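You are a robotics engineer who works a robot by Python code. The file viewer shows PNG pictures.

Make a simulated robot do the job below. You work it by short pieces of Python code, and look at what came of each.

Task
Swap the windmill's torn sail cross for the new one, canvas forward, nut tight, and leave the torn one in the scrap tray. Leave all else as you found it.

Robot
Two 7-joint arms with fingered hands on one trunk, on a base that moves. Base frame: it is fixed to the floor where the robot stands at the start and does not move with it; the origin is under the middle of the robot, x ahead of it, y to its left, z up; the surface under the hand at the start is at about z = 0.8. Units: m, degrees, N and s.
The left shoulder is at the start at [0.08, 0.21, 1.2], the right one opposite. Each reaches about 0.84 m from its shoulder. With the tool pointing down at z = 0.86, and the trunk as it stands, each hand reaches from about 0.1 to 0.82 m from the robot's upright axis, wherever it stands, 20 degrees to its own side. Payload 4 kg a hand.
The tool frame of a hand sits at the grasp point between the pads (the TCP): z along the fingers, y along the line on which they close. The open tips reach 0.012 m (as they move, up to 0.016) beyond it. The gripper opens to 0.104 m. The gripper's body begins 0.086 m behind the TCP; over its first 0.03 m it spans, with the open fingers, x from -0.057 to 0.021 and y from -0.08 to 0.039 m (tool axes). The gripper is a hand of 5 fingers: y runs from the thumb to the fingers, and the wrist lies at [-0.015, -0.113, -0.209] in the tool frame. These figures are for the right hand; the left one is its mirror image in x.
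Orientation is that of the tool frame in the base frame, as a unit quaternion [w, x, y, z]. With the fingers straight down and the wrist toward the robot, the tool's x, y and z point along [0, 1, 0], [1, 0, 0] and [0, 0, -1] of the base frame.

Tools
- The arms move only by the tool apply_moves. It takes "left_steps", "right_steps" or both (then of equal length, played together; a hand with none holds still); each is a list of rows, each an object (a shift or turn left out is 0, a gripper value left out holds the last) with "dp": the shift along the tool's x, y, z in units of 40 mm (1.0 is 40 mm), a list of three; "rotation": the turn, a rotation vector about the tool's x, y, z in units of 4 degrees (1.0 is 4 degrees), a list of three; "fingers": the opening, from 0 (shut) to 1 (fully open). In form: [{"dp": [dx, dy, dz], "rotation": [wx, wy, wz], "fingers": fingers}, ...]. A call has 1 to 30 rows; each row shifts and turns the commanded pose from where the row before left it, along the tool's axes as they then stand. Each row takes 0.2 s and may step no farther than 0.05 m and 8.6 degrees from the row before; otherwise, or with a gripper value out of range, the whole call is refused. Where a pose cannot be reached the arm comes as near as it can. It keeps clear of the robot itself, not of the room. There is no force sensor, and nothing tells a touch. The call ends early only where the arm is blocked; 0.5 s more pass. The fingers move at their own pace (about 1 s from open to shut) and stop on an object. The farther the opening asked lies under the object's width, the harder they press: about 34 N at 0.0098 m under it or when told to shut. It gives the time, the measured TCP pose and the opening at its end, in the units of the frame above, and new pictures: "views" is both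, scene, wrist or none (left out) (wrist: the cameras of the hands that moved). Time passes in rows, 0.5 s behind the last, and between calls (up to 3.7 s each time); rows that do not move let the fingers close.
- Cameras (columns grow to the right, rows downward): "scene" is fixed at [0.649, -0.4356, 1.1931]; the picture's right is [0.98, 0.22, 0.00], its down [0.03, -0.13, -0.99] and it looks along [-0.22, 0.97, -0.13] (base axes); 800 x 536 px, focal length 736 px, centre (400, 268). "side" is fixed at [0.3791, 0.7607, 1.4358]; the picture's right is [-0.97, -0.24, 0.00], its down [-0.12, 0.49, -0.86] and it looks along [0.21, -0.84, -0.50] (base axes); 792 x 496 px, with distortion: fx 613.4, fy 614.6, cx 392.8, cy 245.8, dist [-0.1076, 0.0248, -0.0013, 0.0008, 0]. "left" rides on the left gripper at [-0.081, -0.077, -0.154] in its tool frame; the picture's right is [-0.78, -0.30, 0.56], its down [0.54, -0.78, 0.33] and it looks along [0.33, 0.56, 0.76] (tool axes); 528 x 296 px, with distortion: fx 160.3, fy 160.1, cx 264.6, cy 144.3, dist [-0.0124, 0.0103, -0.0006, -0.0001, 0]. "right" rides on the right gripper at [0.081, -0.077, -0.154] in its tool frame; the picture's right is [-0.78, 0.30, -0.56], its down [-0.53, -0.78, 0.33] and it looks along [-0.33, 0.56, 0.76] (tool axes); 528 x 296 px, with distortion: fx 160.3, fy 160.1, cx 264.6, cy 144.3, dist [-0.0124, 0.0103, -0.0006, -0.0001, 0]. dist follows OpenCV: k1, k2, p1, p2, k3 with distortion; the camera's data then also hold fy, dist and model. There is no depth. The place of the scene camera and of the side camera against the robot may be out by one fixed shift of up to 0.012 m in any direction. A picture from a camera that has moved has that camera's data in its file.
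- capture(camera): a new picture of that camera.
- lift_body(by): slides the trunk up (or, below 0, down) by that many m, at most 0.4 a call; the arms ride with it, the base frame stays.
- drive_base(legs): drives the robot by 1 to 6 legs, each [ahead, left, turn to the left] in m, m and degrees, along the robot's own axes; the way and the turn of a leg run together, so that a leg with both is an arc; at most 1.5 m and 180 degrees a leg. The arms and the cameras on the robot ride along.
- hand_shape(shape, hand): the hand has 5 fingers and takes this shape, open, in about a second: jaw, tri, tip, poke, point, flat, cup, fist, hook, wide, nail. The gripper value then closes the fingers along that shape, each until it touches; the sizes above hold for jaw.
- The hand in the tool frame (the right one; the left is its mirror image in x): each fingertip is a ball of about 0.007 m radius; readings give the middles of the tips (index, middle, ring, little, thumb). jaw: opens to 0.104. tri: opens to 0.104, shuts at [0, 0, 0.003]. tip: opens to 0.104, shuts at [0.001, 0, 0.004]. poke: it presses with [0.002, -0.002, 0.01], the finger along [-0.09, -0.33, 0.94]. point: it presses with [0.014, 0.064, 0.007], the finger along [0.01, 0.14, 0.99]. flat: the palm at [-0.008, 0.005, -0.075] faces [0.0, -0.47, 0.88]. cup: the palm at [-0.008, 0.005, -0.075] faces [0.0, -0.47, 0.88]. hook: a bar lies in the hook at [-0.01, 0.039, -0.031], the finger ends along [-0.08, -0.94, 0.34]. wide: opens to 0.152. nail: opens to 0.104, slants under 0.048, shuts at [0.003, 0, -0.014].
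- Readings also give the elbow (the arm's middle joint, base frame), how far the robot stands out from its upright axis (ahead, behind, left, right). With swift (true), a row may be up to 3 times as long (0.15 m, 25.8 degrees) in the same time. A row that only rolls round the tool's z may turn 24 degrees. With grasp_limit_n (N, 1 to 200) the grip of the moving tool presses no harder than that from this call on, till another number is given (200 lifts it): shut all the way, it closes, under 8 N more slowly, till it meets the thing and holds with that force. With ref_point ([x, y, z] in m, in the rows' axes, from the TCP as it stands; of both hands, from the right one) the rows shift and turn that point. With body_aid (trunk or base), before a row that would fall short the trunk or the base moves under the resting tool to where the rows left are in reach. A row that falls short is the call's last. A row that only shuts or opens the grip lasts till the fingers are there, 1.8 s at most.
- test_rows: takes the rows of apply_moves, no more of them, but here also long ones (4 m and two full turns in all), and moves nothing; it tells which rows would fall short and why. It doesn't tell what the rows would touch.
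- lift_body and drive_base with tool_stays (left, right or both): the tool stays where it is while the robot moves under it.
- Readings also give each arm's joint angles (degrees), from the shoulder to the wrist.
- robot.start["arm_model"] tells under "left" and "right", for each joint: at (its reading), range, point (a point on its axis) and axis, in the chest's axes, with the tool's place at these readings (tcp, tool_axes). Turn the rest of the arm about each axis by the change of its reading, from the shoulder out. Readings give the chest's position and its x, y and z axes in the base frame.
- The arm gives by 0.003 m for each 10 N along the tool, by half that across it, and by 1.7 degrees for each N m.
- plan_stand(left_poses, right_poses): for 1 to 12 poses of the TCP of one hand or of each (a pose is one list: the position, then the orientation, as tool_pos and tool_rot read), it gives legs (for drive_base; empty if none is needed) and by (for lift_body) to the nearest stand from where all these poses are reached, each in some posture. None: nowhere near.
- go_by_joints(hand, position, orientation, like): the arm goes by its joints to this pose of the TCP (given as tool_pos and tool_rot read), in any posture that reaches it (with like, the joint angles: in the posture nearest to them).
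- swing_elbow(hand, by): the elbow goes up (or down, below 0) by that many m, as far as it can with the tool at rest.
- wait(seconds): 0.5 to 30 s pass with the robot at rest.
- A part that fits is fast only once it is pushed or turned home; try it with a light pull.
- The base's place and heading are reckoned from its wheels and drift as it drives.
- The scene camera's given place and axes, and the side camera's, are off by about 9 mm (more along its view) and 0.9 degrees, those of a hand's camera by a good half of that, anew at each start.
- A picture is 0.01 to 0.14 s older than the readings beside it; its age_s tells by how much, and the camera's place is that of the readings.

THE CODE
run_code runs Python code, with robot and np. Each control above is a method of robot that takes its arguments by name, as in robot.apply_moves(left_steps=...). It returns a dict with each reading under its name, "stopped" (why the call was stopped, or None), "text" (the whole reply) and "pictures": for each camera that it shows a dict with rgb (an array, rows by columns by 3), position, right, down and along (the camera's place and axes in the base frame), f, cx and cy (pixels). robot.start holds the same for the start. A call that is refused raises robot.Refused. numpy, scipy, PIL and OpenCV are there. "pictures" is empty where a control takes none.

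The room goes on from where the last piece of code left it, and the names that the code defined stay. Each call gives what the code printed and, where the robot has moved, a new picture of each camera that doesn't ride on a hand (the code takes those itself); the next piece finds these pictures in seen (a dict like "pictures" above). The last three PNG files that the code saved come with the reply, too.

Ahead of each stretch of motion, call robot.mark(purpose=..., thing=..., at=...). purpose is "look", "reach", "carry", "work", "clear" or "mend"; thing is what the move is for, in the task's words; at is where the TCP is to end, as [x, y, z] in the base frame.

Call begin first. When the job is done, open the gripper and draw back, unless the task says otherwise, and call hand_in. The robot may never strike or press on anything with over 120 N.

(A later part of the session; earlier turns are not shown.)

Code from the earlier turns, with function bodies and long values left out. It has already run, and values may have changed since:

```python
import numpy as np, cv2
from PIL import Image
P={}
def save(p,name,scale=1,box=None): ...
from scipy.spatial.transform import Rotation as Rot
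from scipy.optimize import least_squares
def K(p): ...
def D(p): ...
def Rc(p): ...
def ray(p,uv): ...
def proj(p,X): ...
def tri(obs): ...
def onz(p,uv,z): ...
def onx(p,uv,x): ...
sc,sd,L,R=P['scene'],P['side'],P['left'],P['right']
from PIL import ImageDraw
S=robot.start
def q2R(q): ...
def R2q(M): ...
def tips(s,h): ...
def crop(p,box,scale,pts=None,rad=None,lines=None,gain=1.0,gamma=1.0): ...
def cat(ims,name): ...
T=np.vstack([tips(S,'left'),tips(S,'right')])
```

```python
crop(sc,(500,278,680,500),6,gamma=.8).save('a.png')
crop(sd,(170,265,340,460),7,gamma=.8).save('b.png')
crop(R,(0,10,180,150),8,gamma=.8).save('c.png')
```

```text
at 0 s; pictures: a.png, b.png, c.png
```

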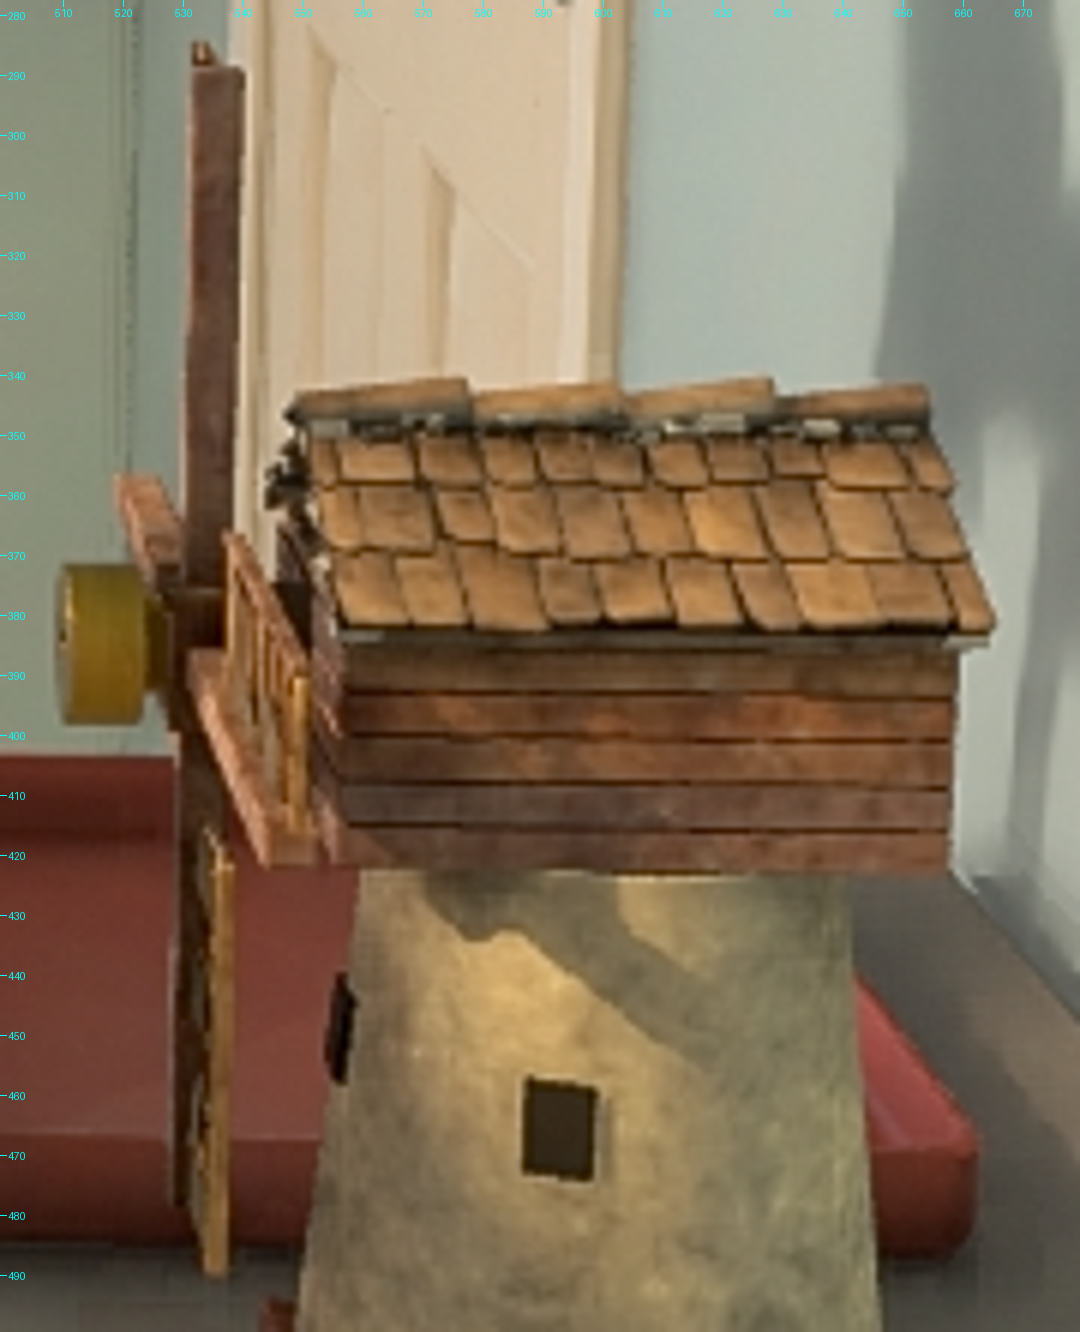

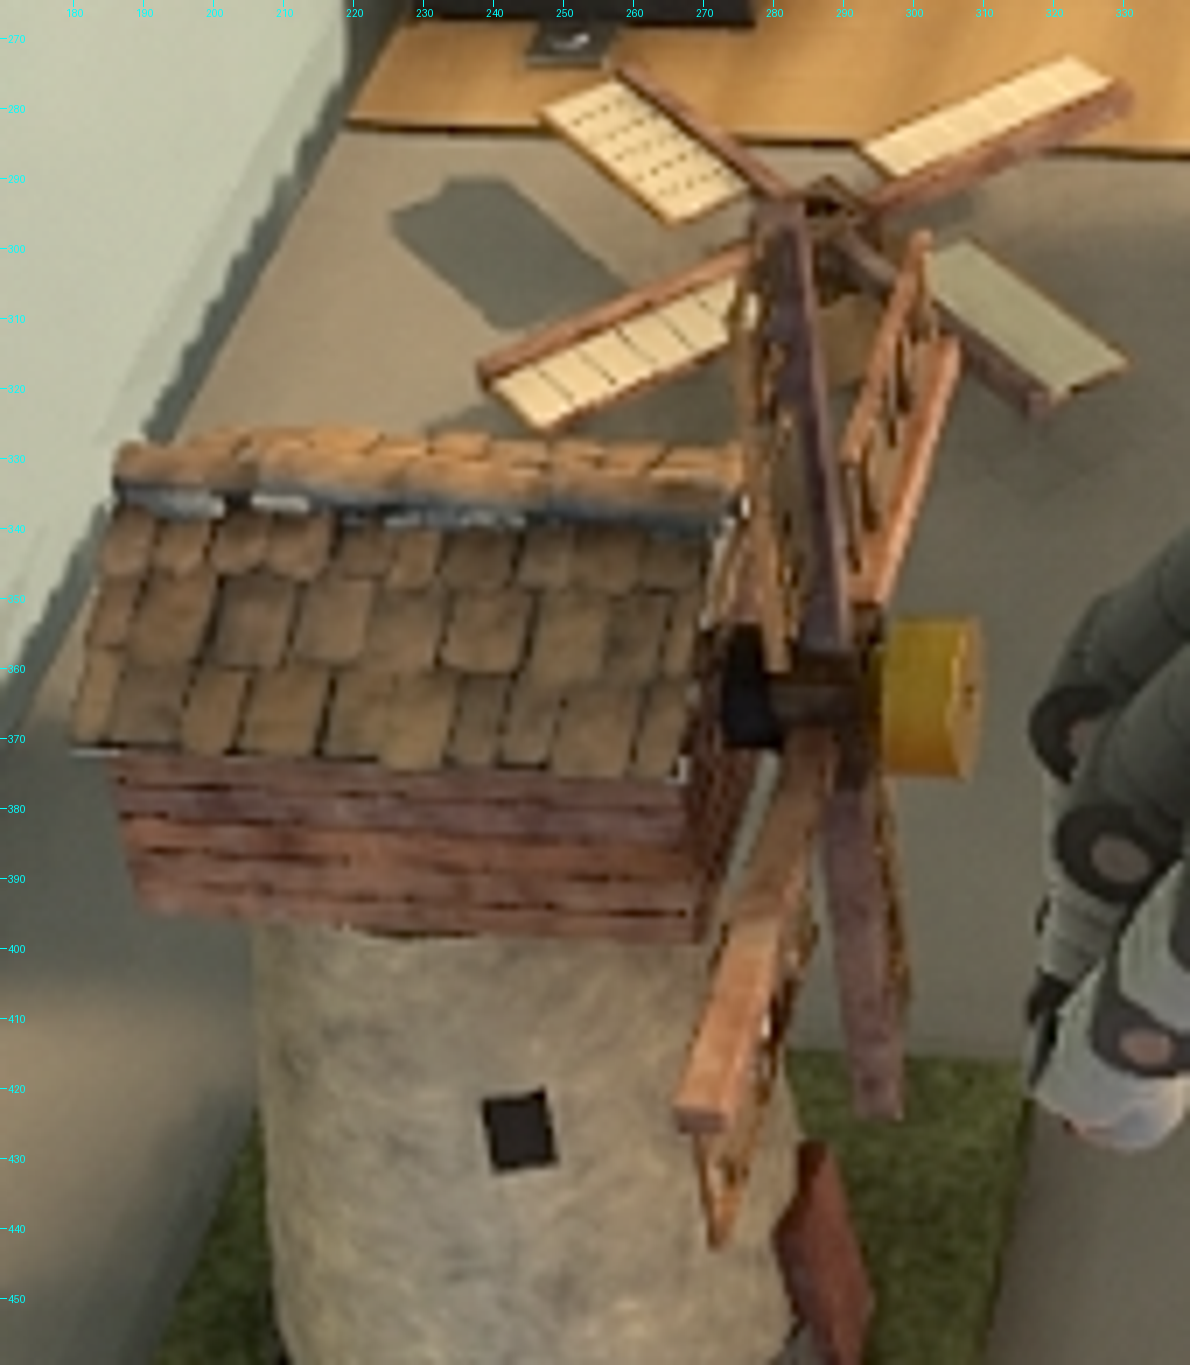

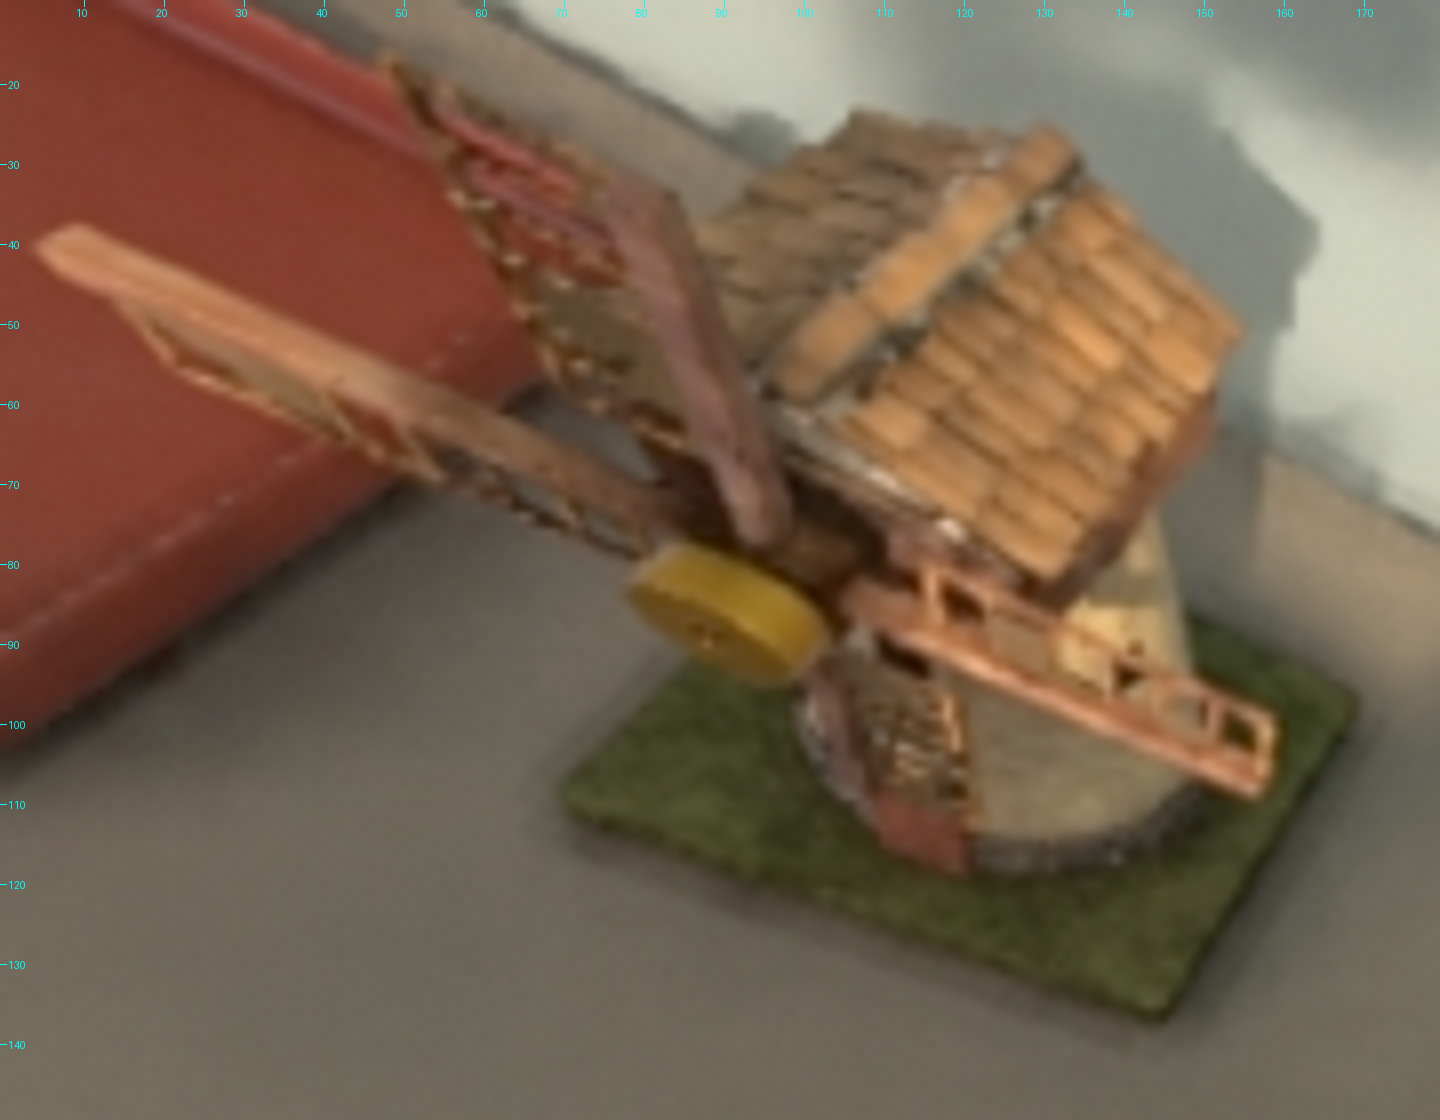

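```python
crop(L,(270,0,460,175),7,gamma=.8).save('a.png')
cat([crop(sc,(400,395,680,500),4),crop(sc,(615,120,665,195),6)],'b.png')
cat([crop(sd,(300,235,430,300),6),crop(L,(45,120,120,165),7)],'c.png')
```

```text
at 0 s; pictures: a.png, b.png, c.png
```

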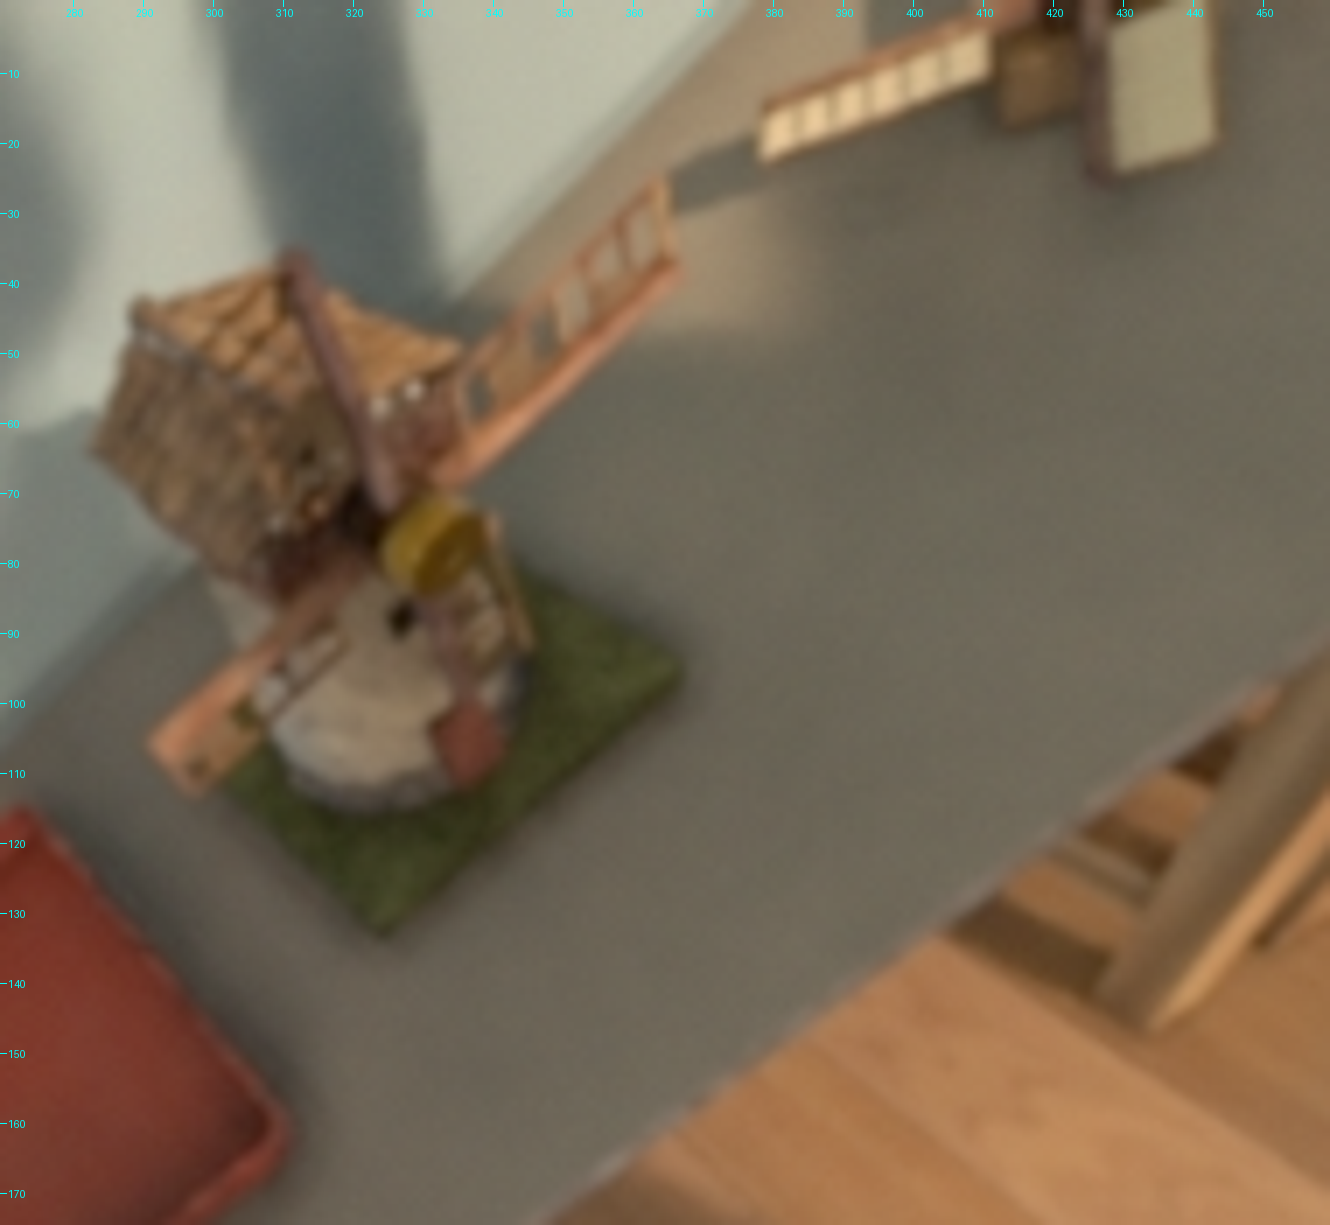

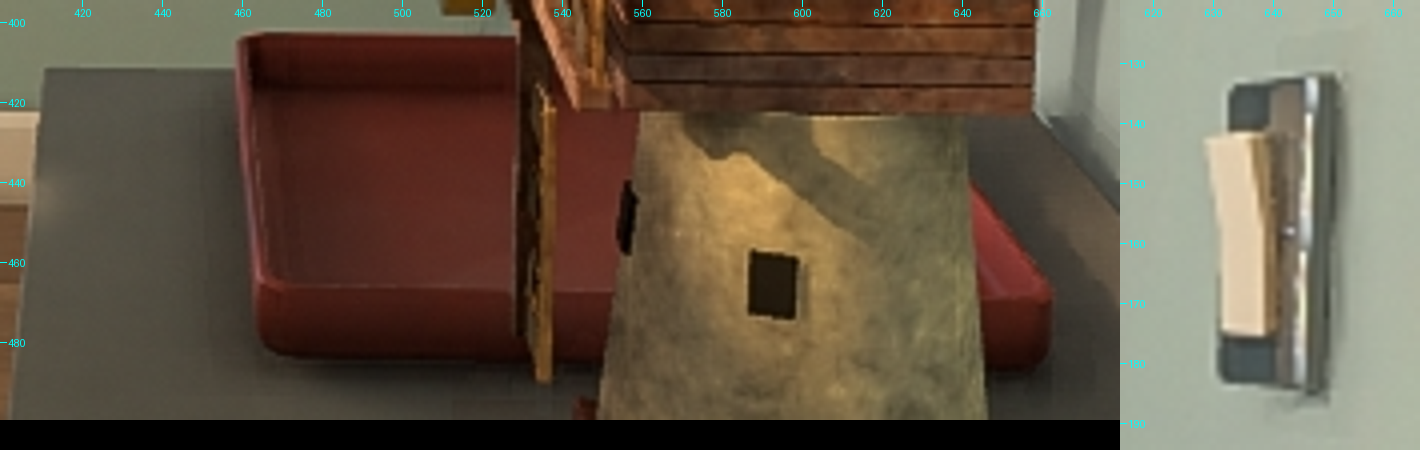

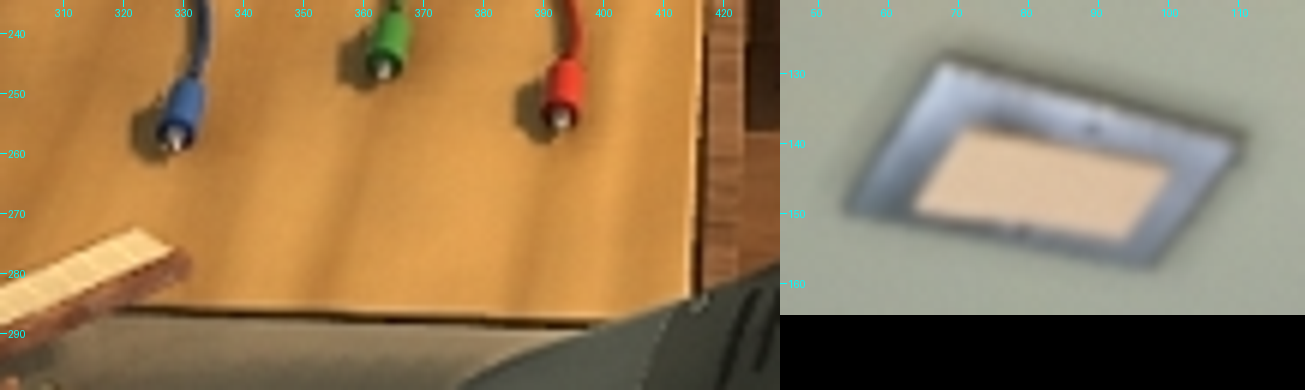

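```python
for c in P: P[c]['cam']=c
CAL={c:np.zeros(6) for c in P}
def cor(p,cal=None):
    if p.get('cor'): p=p['raw']
    x=(CAL if cal is None else cal)[p['cam']]; R0=Rc(p)
    R1=Rot.from_rotvec(x[:3]).as_matrix()@R0
    q=dict(p); q['position']=np.array(p['position'])+R0.T@x[3:]; q['right'],q['down'],q['along']=R1; q['cor']=True; q['raw']=p
    return q
def px(box,s,x,y): return (box[0]+x/s-.5,box[1]+y/s-.5)
a=lambda x,y:(sc,px((500,278),6,x,y)); b=lambda x,y:(sd,px((170,265),7,x,y)); c_=lambda x,y:(R,px((0,10),8,x,y)); d=lambda x,y:(L,px((270,0),7,x,y))
e=lambda x,y:(R,px((205,100),12,x,y))
FE={
'nut':[a(62,644),b(968,696),c_(708,636),d(452,550)],
'top':[a(218,70),b(780,208),c_(640,192),d(295,262)],
'rtip':[a(292,853),b(938,345),c_(1252,782),d(672,270)],
'ltip':[a(138,483),b(700,1118),c_(58,244),d(160,745)],
'btip':[b(878,1115),c_(862,800)],
'rlat':[a(298,680),b(922,235),c_(1270,715),d(660,177)],
'blat':[a(214,1272),c_(975,815),d(528,645)],
'llat':[b(718,1246),d(195,792)],
'ridgeB':[a(928,388),b(118,450),c_(1058,132),d(138,303)],
'eaveRB':[a(994,628),c_(1243,332)],
'eaveRF':[a(335,628),c_(1045,578),d(465,350)],
'eaveLB':[b(75,745),c_(855,112),d(92,452)],
'gFL':[(sc,(513,504.5)),c_(558,792),d(378,930)],
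'gFR':[(sd,(316.5,416)),c_(1160,1015),d(683,672)],
'tabFL':[(sc,(410.5,411.5)),(L,(261.3,237))],
'trayFR':[(sc,(463,466)),(L,(311,160.5))],
'trayBR':[(sc,(662,468)),(L,(273,114.5))],
'trayFL':[(sc,(459,403.5)),(L,(266,200.5))],
'swTR':[(sc,(638,141.5)),(L,(70.5,137.8))],
'swBR':[(sc,(638.3,175.2)),(L,(100.2,143.3))],
'blue':[(sd,(328.3,258.5)),(R,(274,172))],
'green':[(sd,(363.3,246.3)),(R,(281.2,191))],
'woodc':[b(347,120),e(697,290)],
'nhub':[b(826,205),e(412,505)],
'c1':[b(543,428),e(217,262),d(763,160)],
'c2':[b(1125,365),e(197,718),d(1216,150)],
'c3':[b(1073,57),e(625,770)],
'c4':[b(542,112),e(618,357)],
'c1s':[b(495,383),e(277,238),d(765,115)],
'c2s':[b(1060,395),e(152,640),d(1115,170)],
'c3s':[b(1115,83),e(585,787)],
'c4s':[b(615,80),e(643,413)],
}
KN=[(sc,(292,206.5),T[9]),(sc,(481.5,208.8),T[7]),(sc,(472,171.5),T[8]),(sc,(345.5,245),T[4]),(sc,(439.5,248.3),T[0]),
(sd,(450.5,133.3),T[9]),(sd,(364.7,128),T[5]),(sd,(491,422.3),T[4]),
(L,(255.7,134.5),T[0]),(L,(246.7,141.5),T[1]),(L,(236.3,146.5),T[2]),(L,(281.7,225.5),T[4]),
(R,(278,135),T[5]),(R,(286.5,141.5),T[6]),(R,(297,146.5),T[7]),(R,(252.3,227.5),T[9])]
def BA(verbose=True):
    global CAL,X
    cams=list(CAL); names=list(FE)
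    x0=np.concatenate([CAL[c] for c in cams]+[tri([(cor(p),uv) for p,uv in FE[n]])[0] for n in names])
    def res(x,det=False):
        cal={c:x[6*i:6*i+6] for i,c in enumerate(cams)}; r=[]; cache={}; lab=[]
        def cp(p):
            if id(p) not in cache: cache[id(p)]=cor(p,cal)
            return cache[id(p)]
        for i,n in enumerate(names):
            for p,uv in FE[n]: r+=list((proj(cp(p),x[24+3*i:27+3*i])-uv)/.7); lab.append((n,p['cam']))
        for p,uv,Y in KN: r+=list((proj(cp(p),Y)-uv)/.8); lab.append(('known',p['cam']))
        if det: return [(l,np.round(np.array(r[2*i:2*i+2])*.7,1).tolist()) for i,l in enumerate(lab) if np.hypot(*r[2*i:2*i+2])>1.5]
        for c in cams:
            s=(.012,.01) if c in('scene','side') else (.007,.004)
            r+=list(cal[c][:3]/s[0])+list(cal[c][3:]/s[1])
        return np.array(r)
    o=least_squares(res,x0,loss='soft_l1',x_scale=.001)
    CAL={c:o.x[6*i:6*i+6] for i,c in enumerate(cams)}; X={n:o.x[24+3*i:27+3*i] for i,n in enumerate(names)}
    if verbose:
        for c in cams: print(c,np.degrees(CAL[c][:3]).round(2),(CAL[c][3:]*1000).round(1))
        print(res(o.x,True))
        for n in names: print(n,X[n].round(4))
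BA()
```

```text
scene [ 0.94  0.   -0.25] [-7.5  0.2 -1.7]
side [-0.42 -0.68 -0.27] [ 2.2 -0.6 -3.6]
left [-0.43 -0.01 -0.22] [ 1.1  2.  -5.6]
right [ 0.14 -0.01  0.08] [-5.5 -0.1  1.3]
[(('top', 'left'), [0.0, -1.9]), (('rtip', 'side'), [-0.3, 1.2]), (('ltip', 'left'), [-0.2, 1.1]), (('btip', 'right'), [0.4, -1.7]), (('rlat', 'right'), [-0.4, 1.1]), (('blat', 'right'), [0.3, 1.4]), (('gFR', 'left'), [0.0, -1.3]), (('trayFR', 'left'), [1.0, 0.8]), (('trayFL', 'left'), [-3.2, -1.3]), (('known', 'scene'), [-0.6, -2.5])]
nut [0.5926 0.2608 0.9742]
top [0.6151 0.264  1.0688]
rtip [0.6311 0.1721 0.9735]
ltip [0.5989 0.3584 0.9745]
btip [0.6148 0.2655 0.8767]
rlat [0.632  0.1717 0.9992]
blat [0.6199 0.2402 0.8785]
llat [0.5998 0.3578 0.9462]
ridgeB [0.7268 0.2845 1.0174]
eaveRB [0.7334 0.2448 0.9907]
eaveRF [0.6365 0.2259 0.9905]
eaveLB [0.7176 0.3238 0.9903]
gFL [0.5928 0.3364 0.8136]
gFR [0.6177 0.1891 0.8139]
tabFL [0.4115 0.6475 0.7997]
trayFR [0.5283 0.4035 0.8242]
trayBR [0.7613 0.4447 0.8252]
trayFL [0.4966 0.58   0.841 ]
swTR [0.7529 0.8494 1.2184]
swBR [0.7555 0.8462 1.1638]
blue [ 0.7432 -0.2398  0.8014]
green [ 0.6847 -0.2937  0.8074]
woodc [ 0.9218 -0.1127  0.7988]
nhub [ 0.7485 -0.0418  0.8456]
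c1 [0.7891 0.0398 0.8304]
c2 [ 0.6651 -0.0195  0.827 ]
c3 [ 0.7191 -0.1407  0.8319]
c4 [ 0.8466 -0.0847  0.8309]
c1s [0.8067 0.0278 0.8323]
c2s [0.6744 0.0023 0.8337]
c3s [ 0.7042 -0.1297  0.8332]
c4s [ 0.8322 -0.0998  0.8335]
at 0 s; pictures: none, as the robot has not moved
```

```python
sc_,sd_,L_,R_=[cor(p) for p in (sc,sd,L,R)]
print('tray FL',onz(sc_,(459,403.5),.825),'L',onz(L_,(266,200.5),.825))
for uv in [(272/2.5,632/2.5),(390/2.5,665/2.5),(60/2.5,738/2.5)]: print('base R',onz(R_,uv,.25).round(3),onz(R_,uv,.1).round(3))
for uv in [(1135/2.5,540/2.5),(1118/2.5,675/2.5),(1318/2.5,503/2.5)]: print('base L',onz(L_,uv,.25).round(3),onz(L_,uv,.1).round(3))
print('legs',onz(L_,(1085/2.5,362/2.5),0).round(3),onz(L_,(830/2.5,542/2.5),0).round(3),onz(R_,(100/2.5,430/2.5),0).round(3),onz(R_,(465/2.5,515/2.5),0).round(3))
AM=S['arm_model']
def rotm(ax,t):
    k=np.array([[0,-ax[2],ax[1]],[ax[2],0,-ax[0]],[-ax[1],ax[0],0]]); return np.eye(3)+np.sin(t)*k+(1-np.cos(t))*k@k
def fk(h,q):
    m=AM[h]; Rr=np.eye(3); t=np.zeros(3); axs=[];pts=[]
    for i in range(7):
        ax=np.array(m['axis'][i]);ax=ax/np.linalg.norm(ax);p=np.array(m['point'][i])
        axs.append(Rr@ax);pts.append(Rr@p+t)
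        Ri=rotm(ax,np.radians(q[i]-m['at'][i])); t=t+Rr@(p-Ri@p); Rr=Rr@Ri
    return Rr@np.array(m['tcp'])+t, Rr@np.array(m['tool_axes']).T, np.array(axs),np.array(pts)
def ik(h,p,Rt,q0,it=60,null=.15):
    rg=np.array(AM[h]['range']);q=np.array(q0,float);mid=rg.mean(1);hw=(rg[:,1]-rg[:,0])/2
    for k in range(it):
        pp,RR,ax,pt=fk(h,q)
        e=np.r_[p-pp,.25*Rot.from_matrix(Rt@RR.T).as_rotvec()]
        J=np.vstack([np.cross(ax,pp-pt).T,.25*ax.T])
        Ji=J.T@np.linalg.inv(J@J.T+1e-4*np.eye(6))
        g=-((q-mid)/hw)**5*null*(k<it-6)
        dq=Ji@e+(np.eye(7)-Ji@J)@g
        dq*=min(1,.3/max(np.abs(dq).max(),1e-9))
        q=np.clip(q+np.degrees(dq),rg[:,0],rg[:,1])
    pp,RR,ax,pt=fk(h,q)
    return q,np.linalg.norm(np.r_[p-pp,.25*Rot.from_matrix(Rt@RR.T).as_rotvec()]),pt
def Rz(a): return rotm([0,0,1],np.radians(a))
def tochest(st,p,Rt):
    B=Rz(st[2]); return B.T@(np.array(p)-np.array([st[0],st[1],st[3]])),B.T@Rt
TH=10.0
A=Rz(TH)@[1,0,0]; Lf=Rz(TH)@[0,1,0]; Z=np.array([0,0,1.])
N0=X['nut'].copy()
def Rfront(roll): # roll>0: clockwise seen from the robot
    return np.column_stack([Lf,Z,A])@Rz(roll)
def Rdown(hd):
    y=Rz(hd)@[1,0,0]; z=-Z; return np.column_stack([np.cross(y,z),y,z])
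for h in ['left','right']:
    p,Rr,ax,pt=fk(h,AM[h]['at']); print(h,np.linalg.norm(pt[3]-pt[1]),np.linalg.norm(pt[5]-pt[3]),(pt[5]-p)@Rr)
def rollscan(st,h='left'):
    out=[]
    p,Rt=tochest(st,N0,Rfront(0)); q,e,pt=ik(h,p,Rt,AM[h]['at'],100)
    for sg in(-1,1):
        qq=q.copy()
        for r in range(0,220,20):
            p,Rt=tochest(st,N0,Rfront(sg*r)); qq,e,pt=ik(h,p,Rt,qq,25)
            if e>.002: break
            out.append((sg*r,qq.round(0),(Rz(st[2])@pt[3]+[st[0],st[1],st[3]]).round(2)))
    return sorted(out,key=lambda t:t[0])
for st in [(0.1,0.3,0,1.2),(0.1,0.3,-10,1.2),(0.1,0.3,0,1.1)]:
    print(st)
    for o in rollscan(st): print('  ',o)
```

```text
tray FL [0.49058452 0.62754505 0.825     ] L [0.49377546 0.58023994 0.825     ]
base R [0.275 0.107 0.25 ] [0.249 0.112 0.1  ]
base R [ 0.272 -0.097  0.25 ] [ 0.246 -0.121  0.1  ]
base R [0.129 0.238 0.25 ] [0.082 0.261 0.1  ]
base L [0.268 0.118 0.25 ] [0.255 0.085 0.1  ]
base L [0.127 0.26  0.25 ] [0.092 0.249 0.1  ]
base L [ 0.253 -0.068  0.25 ] [ 0.238 -0.128  0.1  ]
legs [ 0.577 -0.116  0.   ] [0.446 0.605 0.   ] [ 0.466  0.601 -0.   ] [ 0.577 -0.114  0.   ]
left 0.3006742090702161 0.30073245584738606 [ 0.01498185 -0.1134803  -0.20931164]
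right 0.30072751786293184 0.30063800491621157 [-0.01498385 -0.11346064 -0.20917544]
(0.1, 0.3, 0, 1.2)
   (-200, array([  75.,  -47., -101.,  101.,  122.,   51.,   37.]), array([0.1 , 0.31, 0.99]))
   (-180, array([  78.,  -51., -105.,   93.,  103.,   57.,   34.]), array([0.11, 0.29, 1.01]))
   (-160, array([  81.,  -53., -106.,   84.,   85.,   63.,   31.]), array([0.12, 0.28, 1.02]))
   (-140, array([  83.,  -55., -106.,   74.,   69.,   69.,   28.]), array([0.13, 0.27, 1.02]))
   (-120, array([  86.,  -56., -103.,   65.,   54.,   75.,   24.]), array([0.14, 0.27, 1.03]))
   (-100, array([  89.,  -55., -100.,   57.,   39.,   80.,   18.]), array([0.15, 0.27, 1.03]))
   (-80, array([ 90., -53., -97.,  52.,  26.,  84.,  10.]), array([0.16, 0.27, 1.02]))
   (-60, array([ 90., -49., -95.,  50.,  15.,  85.,  -1.]), array([0.16, 0.28, 1.  ]))
   (-40, array([ 88., -44., -94.,  52.,   7.,  83., -13.]), array([0.15, 0.3 , 0.98]))
   (-20, array([ 84., -39., -92.,  58.,   0.,  77., -25.]), array([0.14, 0.32, 0.97]))
   (0, array([ 77., -33., -89.,  66.,  -5.,  66., -37.]), array([0.12, 0.35, 0.95]))
   (0, array([ 77., -33., -89.,  66.,  -5.,  66., -37.]), array([0.12, 0.35, 0.95]))
   (20, array([ 67., -27., -84.,  76.,  -8.,  53., -48.]), array([0.1 , 0.39, 0.93]))
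   (40, array([ 56., -23., -77.,  86., -12.,  37., -58.]), array([0.09, 0.42, 0.93]))
   (60, array([ 47., -20., -71.,  95., -19.,  19., -65.]), array([0.09, 0.44, 0.92]))
   (80, array([ 41., -15., -71., 102., -27.,  -1., -69.]), array([0.1 , 0.47, 0.91]))
   (100, array([ 40.,  -2., -81., 107., -34., -27., -67.]), array([0.16, 0.52, 0.9 ]))
   (120, array([ 20.,  17., -76., 109., -29., -55., -69.]), array([0.25, 0.56, 0.91]))
   (140, array([  7.,  28., -70., 107., -22., -76., -81.]), array([0.31, 0.54, 0.93]))
   (160, array([ -4.,  35., -65., 101., -18., -92., -93.]), array([0.34, 0.52, 0.95]))
   (180, array([ -13.,   40.,  -61.,   93.,  -18., -104., -106.]), array([0.36, 0.48, 0.97]))
   (200, array([ -21.,   43.,  -57.,   84.,  -22., -113., -120.]), array([0.37, 0.45, 0.97]))
(0.1, 0.3, -10, 1.2)
   (-200, array([ 75., -43., -97., 109., 122.,  54.,  39.]), array([0.11, 0.32, 0.98]))
   (-180, array([  79.,  -48., -101.,  101.,  104.,   60.,   34.]), array([0.12, 0.29, 0.99]))
   (-160, array([  82.,  -50., -103.,   92.,   87.,   65.,   30.]), array([0.12, 0.28, 1.  ]))
   (-140, array([  85.,  -52., -103.,   82.,   71.,   70.,   26.]), array([0.13, 0.27, 1.01]))
   (-120, array([  87.,  -52., -101.,   74.,   57.,   75.,   22.]), array([0.14, 0.27, 1.01]))
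   (-100, array([ 89., -52., -98.,  66.,  43.,  80.,  16.]), array([0.15, 0.27, 1.01]))
   (-80, array([ 91., -49., -95.,  61.,  31.,  83.,   7.]), array([0.16, 0.27, 1.  ]))
   (-60, array([ 90., -45., -93.,  60.,  21.,  84.,  -3.]), array([0.16, 0.29, 0.99]))
   (-40, array([ 87., -40., -92.,  61.,  14.,  82., -16.]), array([0.15, 0.31, 0.97]))
   (-20, array([ 81., -33., -90.,  66.,  10.,  76., -30.]), array([0.14, 0.34, 0.95]))
   (0, array([ 71., -27., -84.,  73.,   7.,  67., -43.]), array([0.13, 0.38, 0.93]))
   (0, array([ 71., -27., -84.,  73.,   7.,  67., -43.]), array([0.13, 0.38, 0.93]))
   (20, array([ 57., -22., -73.,  82.,   5.,  54., -56.]), array([0.12, 0.42, 0.92]))
   (40, array([ 43., -21., -60.,  92.,  -1.,  38., -66.]), array([0.1 , 0.44, 0.92]))
   (60, array([ 35., -22., -52., 101., -10.,  21., -72.]), array([0.09, 0.45, 0.93]))
   (80, array([ 31., -20., -50., 108., -21.,   1., -77.]), array([0.1 , 0.46, 0.92]))
   (100, array([ 26., -14., -53., 114., -29., -22., -81.]), array([0.13, 0.48, 0.91]))
   (120, array([ 23.,  -3., -60., 116., -32., -48., -86.]), array([0.19, 0.5 , 0.9 ]))
   (140, array([ 15.,  13., -63., 114., -30., -73., -91.]), array([0.27, 0.51, 0.91]))
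   (160, array([   3.,   24.,  -58.,  109.,  -28.,  -92., -100.]), array([0.32, 0.49, 0.92]))
   (180, array([  -9.,   29.,  -50.,  101.,  -31., -105., -114.]), array([0.34, 0.46, 0.93]))
   (200, array([ -21.,   30.,  -40.,   92.,  -40., -112., -130.]), array([0.34, 0.43, 0.93]))
(0.1, 0.3, 0, 1.1)
   (-80, array([  92.,  -48., -125.,   66., -133.,  -85.,  166.]), array([0.17, 0.29, 0.89]))
   (-60, array([  91.,  -42., -124.,   67., -141.,  -82.,  154.]), array([0.16, 0.32, 0.87]))
   (-40, array([  89.,  -35., -124.,   71., -146.,  -75.,  142.]), array([0.16, 0.34, 0.85]))
   (-20, array([  86.,  -28., -122.,   77., -150.,  -66.,  128.]), array([0.15, 0.38, 0.83]))
   (0, array([  82.,  -20., -120.,   85., -150.,  -54.,  114.]), array([0.15, 0.42, 0.82]))
   (0, array([  82.,  -20., -120.,   85., -150.,  -54.,  114.]), array([0.15, 0.42, 0.82]))
   (20, array([  75.,  -13., -115.,   94., -146.,  -40.,   97.]), array([0.15, 0.46, 0.81]))
   (40, array([  67.,   -8., -107.,  102., -133.,  -25.,   71.]), array([0.15, 0.48, 0.8 ]))
   (60, array([  60.,  -23.,  -87.,  110., -110.,    3.,   22.]), array([0.1 , 0.42, 0.82]))
   (80, array([  68.,  -49.,  -80.,  115., -143.,   30.,   17.]), array([0.07, 0.3 , 0.91]))
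at 0 s; pictures: none, as the robot has not moved
```

```python
def ik(h,p,Rt,q0,it=60,null=.1,q1pref=None):
    rg=np.array(AM[h]['range']);q=np.array(q0,float);mid=rg.mean(1);hw=(rg[:,1]-rg[:,0])/2
    for k in range(it):
        pp,RR,ax,pt=fk(h,q)
        e=np.r_[p-pp,.25*Rot.from_matrix(Rt@RR.T).as_rotvec()]
        J=np.vstack([np.cross(ax,pp-pt).T,.25*ax.T])
        Ji=J.T@np.linalg.inv(J@J.T+1e-4*np.eye(6))
        g=-((q-mid)/hw)**7*null
        el=pt[3]; rr=np.hypot(el[0],el[1])
        if rr<.27:
            Je=np.cross(ax[:3],el-pt[:3]); g[:3]+=Je@np.r_[el[:2]/rr,0]*(.27-rr)*15
        g*=(k<it-6)
        dq=Ji@e+(np.eye(7)-Ji@J)@g
        dq*=min(1,.3/max(np.abs(dq).max(),1e-9))
        q=np.clip(q+np.degrees(dq),rg[:,0],rg[:,1])
    pp,RR,ax,pt=fk(h,q)
    return q,np.linalg.norm(np.r_[p-pp,.25*Rot.from_matrix(Rt@RR.T).as_rotvec()]),pt
def chain(st,h,poses,q0=None,n=6):
    q=np.array(AM[h]['at'] if q0 is None else q0,float); p0,R0,_,_=fk(h,q)
    for name,p,Rt in poses:
        p1,R1=tochest(st,p,Rt); w=Rot.from_matrix(R0.T@R1).as_rotvec()
        for t in np.linspace(0,1,n+1)[1:]:
            q,e,pt=ik(h,p0+(p1-p0)*t,R0@Rot.from_rotvec(w*t).as_matrix(),q,20)
        W=lambda v:(Rz(st[2])@v+[st[0],st[1],st[3]]).round(2)
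        print('  ',name,q.round(0),'err',round(e,4),'elbow',W(pt[3]),'r',np.hypot(*pt[3][:2]).round(2),'wrist',W(pt[5])); p0,R0=p1,R1
HUB=N0+A*.023
TRAY=np.array([.626,.535,.803]); NEW=np.array([.754,-.049,.832])
for st in [(0.07,0.25,10,1.2),(0.05,0.30,5,1.2),(0.07,0.28,0,1.2)]:
    print(st)
    G=HUB-Lf*.065+Z*.012
    chain(st,'right',[('pre',G-A*.07,Rfront(0)),('grip',G,Rfront(0)),('pre',G-A*.07,Rfront(0)),('tray',TRAY-Rdown(15)[:,0]*.065+Z*.01,Rdown(15)),('mid',[.5,.2,1.0],Rdown(0)),('new',NEW-Rdown(-35)[:,0]*.065,Rdown(-35)),('pre',G-A*.07,Rfront(0))])
    chain(st,'left',[(r,N0,Rfront(r)) for r in (0,60,120,180,120,60,0,-30,-60,-90,-120)])
```

```text
(0.07, 0.25, 10, 1.2)
   pre [ -57.  -20.   27.   94. -143.  -58.  146.] err 0.0 elbow [ 0.13 -0.05  0.92] r 0.31 wrist [0.35 0.14 0.87]
   grip [ -97.  -17.   66.   84. -137.  -56.  146.] err 0.0 elbow [ 0.19 -0.04  0.91] r 0.31 wrist [0.42 0.15 0.87]
   pre [ -83.  -27.   39.   94. -127.  -67.  136.] err 0.0 elbow [ 0.18 -0.1   0.94] r 0.36 wrist [0.35 0.14 0.87]
   tray [-30.  50. -17.  42. -11. -62.  42.] err 0.0 elbow [0.35 0.19 0.99] r 0.29 wrist [0.54 0.43 1.02]
   mid [ -23.   30.    1.  125.  -23. -115.   15.] err 0.0323 elbow [0.29 0.13 0.93] r 0.25 wrist [0.39 0.19 1.21]
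   new [ 13.  37.  18.  69. -21. -68.  15.] err 0.0 elbow [0.35 0.05 0.95] r 0.34 wrist [ 0.62 -0.05  1.04]
   pre [ -66.  -22.   32.   94. -138.  -60.  142.] err 0.0 elbow [ 0.14 -0.07  0.93] r 0.33 wrist [0.35 0.14 0.87]
   0 [ -17.   20.  -51.   62. -118.  -77.  119.] err 0.0 elbow [0.2  0.47 0.92] r 0.26 wrist [0.38 0.24 0.86]
   60 [  34.   14.  -85.   89. -121.  -25.   66.] err 0.0 elbow [0.15 0.53 0.91] r 0.29 wrist [0.37 0.33 0.93]
   120 [ 21.  39. -88. 103. -15. -51. -56.] err 0.0 elbow [0.26 0.58 0.97] r 0.39 wrist [0.37 0.31 1.04]
   180 [ -6.  63. -86.  90.  10. -95. -90.] err 0.0 elbow [0.37 0.51 1.06] r 0.4 wrist [0.39 0.21 1.09]
   120 [ 21.  37. -86. 103. -15. -50. -59.] err 0.0 elbow [0.25 0.58 0.96] r 0.38 wrist [0.37 0.31 1.04]
   60 [  26.    7.  -71.   89. -138.  -20.   77.] err 0.0 elbow [0.12 0.5  0.9 ] r 0.26 wrist [0.37 0.33 0.93]
   0 [  -8.   27.  -71.   62. -105.  -84.  116.] err 0.0 elbow [0.24 0.49 0.93] r 0.3 wrist [0.38 0.24 0.86]
   -30 [-28.  31. -54.  52. -94. -99. 140.] err 0.0 elbow [0.25 0.44 0.94] r 0.26 wrist [0.39 0.18 0.87]
   -60 [ -38.   38.  -48.   47.  -76. -108.  164.] err 0.0 elbow [0.27 0.4  0.96] r 0.25 wrist [0.4  0.14 0.9 ]
   -90 [ -46.   39.  -30.   52.  -71. -106.  172.] err 0.0489 elbow [0.26 0.37 0.96] r 0.22 wrist [0.41 0.11 0.96]
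   -120 [-55.  36.  -9.  64. -68. -98. 172.] err 0.112 elbow [0.23 0.36 0.95] r 0.19 wrist [0.4  0.12 1.02]
(0.05, 0.3, 5, 1.2)
   pre [ -74.  -22.   45.   91. -142.  -55.  153.] err 0.0 elbow [ 0.11 -0.03  0.93] r 0.33 wrist [0.35 0.14 0.87]
   grip [-107.  -20.   79.   80. -139.  -53.  154.] err 0.0231 elbow [ 0.17 -0.01  0.92] r 0.33 wrist [0.42 0.14 0.87]
   pre [ -90.  -30.   49.   91. -128.  -62.  145.] err 0.0 elbow [ 0.14 -0.06  0.95] r 0.38 wrist [0.35 0.14 0.87]
   tray [-30.  50. -15.  43.  -9. -60.  35.] err 0.0 elbow [0.33 0.21 0.99] r 0.29 wrist [0.54 0.43 1.02]
   mid [ -16.   31.    1.  122.  -14. -115.   10.] err 0.0114 elbow [0.27 0.15 0.93] r 0.27 wrist [0.39 0.19 1.21]
   new [ 12.  46.  22.  54. -23. -62.  12.] err 0.0 elbow [0.35 0.08 0.98] r 0.37 wrist [ 0.62 -0.05  1.04]
   pre [-21. -13.  11.  91.   8.  48.  -6.] err 0.0 elbow [0.07 0.06 0.91] r 0.24 wrist [0.35 0.14 0.87]
   0 [ -20.   29.  -56.   54. -106.  -85.  116.] err 0.0 elbow [0.24 0.5  0.93] r 0.28 wrist [0.38 0.24 0.86]
   60 [  17.   18.  -73.   84. -108.  -32.   55.] err 0.0 elbow [0.18 0.56 0.91] r 0.3 wrist [0.37 0.33 0.93]
   120 [ 12.  36. -77.  98. -19. -54. -58.] err 0.0 elbow [0.27 0.58 0.96] r 0.36 wrist [0.37 0.31 1.04]
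   180 [-11.  60. -78.  81.   5. -95. -93.] err 0.0 elbow [0.37 0.51 1.05] r 0.38 wrist [0.39 0.21 1.09]
   120 [ 12.  36. -76.  98. -19. -53. -59.] err 0.0 elbow [0.27 0.58 0.95] r 0.36 wrist [0.37 0.31 1.04]
   60 [  13.   15.  -66.   84. -113.  -30.   58.] err 0.0 elbow [0.17 0.55 0.91] r 0.28 wrist [0.37 0.33 0.93]
   0 [ -18.   31.  -63.   54. -102.  -87.  115.] err 0.0 elbow [0.26 0.5  0.94] r 0.29 wrist [0.38 0.24 0.86]
   -30 [ -35.   38.  -50.   40.  -88. -103.  142.] err 0.0 elbow [0.27 0.44 0.96] r 0.26 wrist [0.39 0.18 0.87]
   -60 [ -43.   46.  -45.   33.  -70. -110.  169.] err 0.0 elbow [0.28 0.4  0.98] r 0.25 wrist [0.4  0.14 0.9 ]
   -90 [ -51.   46.  -22.   38.  -72. -106.  172.] err 0.0697 elbow [0.26 0.37 0.98] r 0.22 wrist [0.41 0.11 0.96]
   -120 [-57.  43.  -3.  52. -70. -99. 172.] err 0.1322 elbow [0.23 0.37 0.97] r 0.19 wrist [0.4  0.12 1.02]
(0.07, 0.28, 0, 1.2)
   pre [ -67.  -16.   36.   91. -150.  -53.  154.] err 0.0 elbow [ 0.1  -0.02  0.92] r 0.3 wrist [0.35 0.14 0.87]
   grip [-107.    4.   94.   81. -164.  -46.  172.] err 0.0749 elbow [0.12 0.08 0.9 ] r 0.2 wrist [0.41 0.15 0.88]
   pre [ -91.  -23.   48.   91. -134.  -59.  144.] err 0.0 elbow [ 0.14 -0.06  0.93] r 0.35 wrist [0.35 0.14 0.87]
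   tray [-36.  55. -22.  35.  -5. -58.  40.] err 0.0 elbow [0.34 0.2  1.01] r 0.28 wrist [0.54 0.43 1.02]
   mid [ -19.   32.   -8.  120.  -13. -115.   17.] err 0.0161 elbow [0.28 0.11 0.94] r 0.27 wrist [0.39 0.19 1.21]
   new [  7.  44.  14.  57. -20. -64.  18.] err 0.0 elbow [0.34 0.05 0.97] r 0.36 wrist [ 0.62 -0.05  1.04]
   pre [ -74.  -17.   40.   91. -146.  -54.  152.] err 0.0 elbow [ 0.11 -0.03  0.92] r 0.31 wrist [0.35 0.14 0.87]
   0 [ -14.   16.  -45.   65. -121.  -79.  116.] err 0.0 elbow [0.22 0.49 0.91] r 0.25 wrist [0.38 0.24 0.86]
   60 [  57.   10. -102.   93. -118.  -28.   59.] err 0.0 elbow [0.16 0.55 0.91] r 0.28 wrist [0.37 0.33 0.93]
   120 [ 29.  35. -90. 107. -21. -57. -56.] err 0.0 elbow [0.29 0.59 0.96] r 0.38 wrist [0.37 0.31 1.04]
   180 [  -1.   56.  -82.   93.    3. -101.  -92.] err 0.0 elbow [0.4  0.51 1.03] r 0.4 wrist [0.39 0.21 1.09]
   120 [ 29.  30. -85. 107. -22. -55. -62.] err 0.0 elbow [0.27 0.58 0.94] r 0.36 wrist [0.37 0.31 1.04]
   60 [  52.   15. -102.   93. -110.  -32.   55.] err 0.0 elbow [0.18 0.56 0.91] r 0.31 wrist [0.37 0.33 0.93]
   0 [   0.   24.  -73.   65. -105.  -88.  112.] err 0.0 elbow [0.27 0.51 0.92] r 0.3 wrist [0.38 0.24 0.86]
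   -30 [ -24.   28.  -49.   54.  -98. -102.  137.] err 0.0 elbow [0.27 0.45 0.93] r 0.26 wrist [0.39 0.18 0.87]
   -60 [ -35.   35.  -41.   50.  -82. -111.  161.] err 0.0 elbow [0.29 0.41 0.95] r 0.25 wrist [0.4  0.14 0.9 ]
   -90 [ -43.   37.  -26.   54.  -74. -110.  172.] err 0.0437 elbow [0.27 0.38 0.95] r 0.23 wrist [0.41 0.11 0.96]
   -120 [ -52.   35.   -5.   66.  -71. -103.  172.] err 0.1137 elbow [0.24 0.37 0.94] r 0.2 wrist [0.4  0.12 1.02]
at 0 s; pictures: none, as the robot has not moved
```

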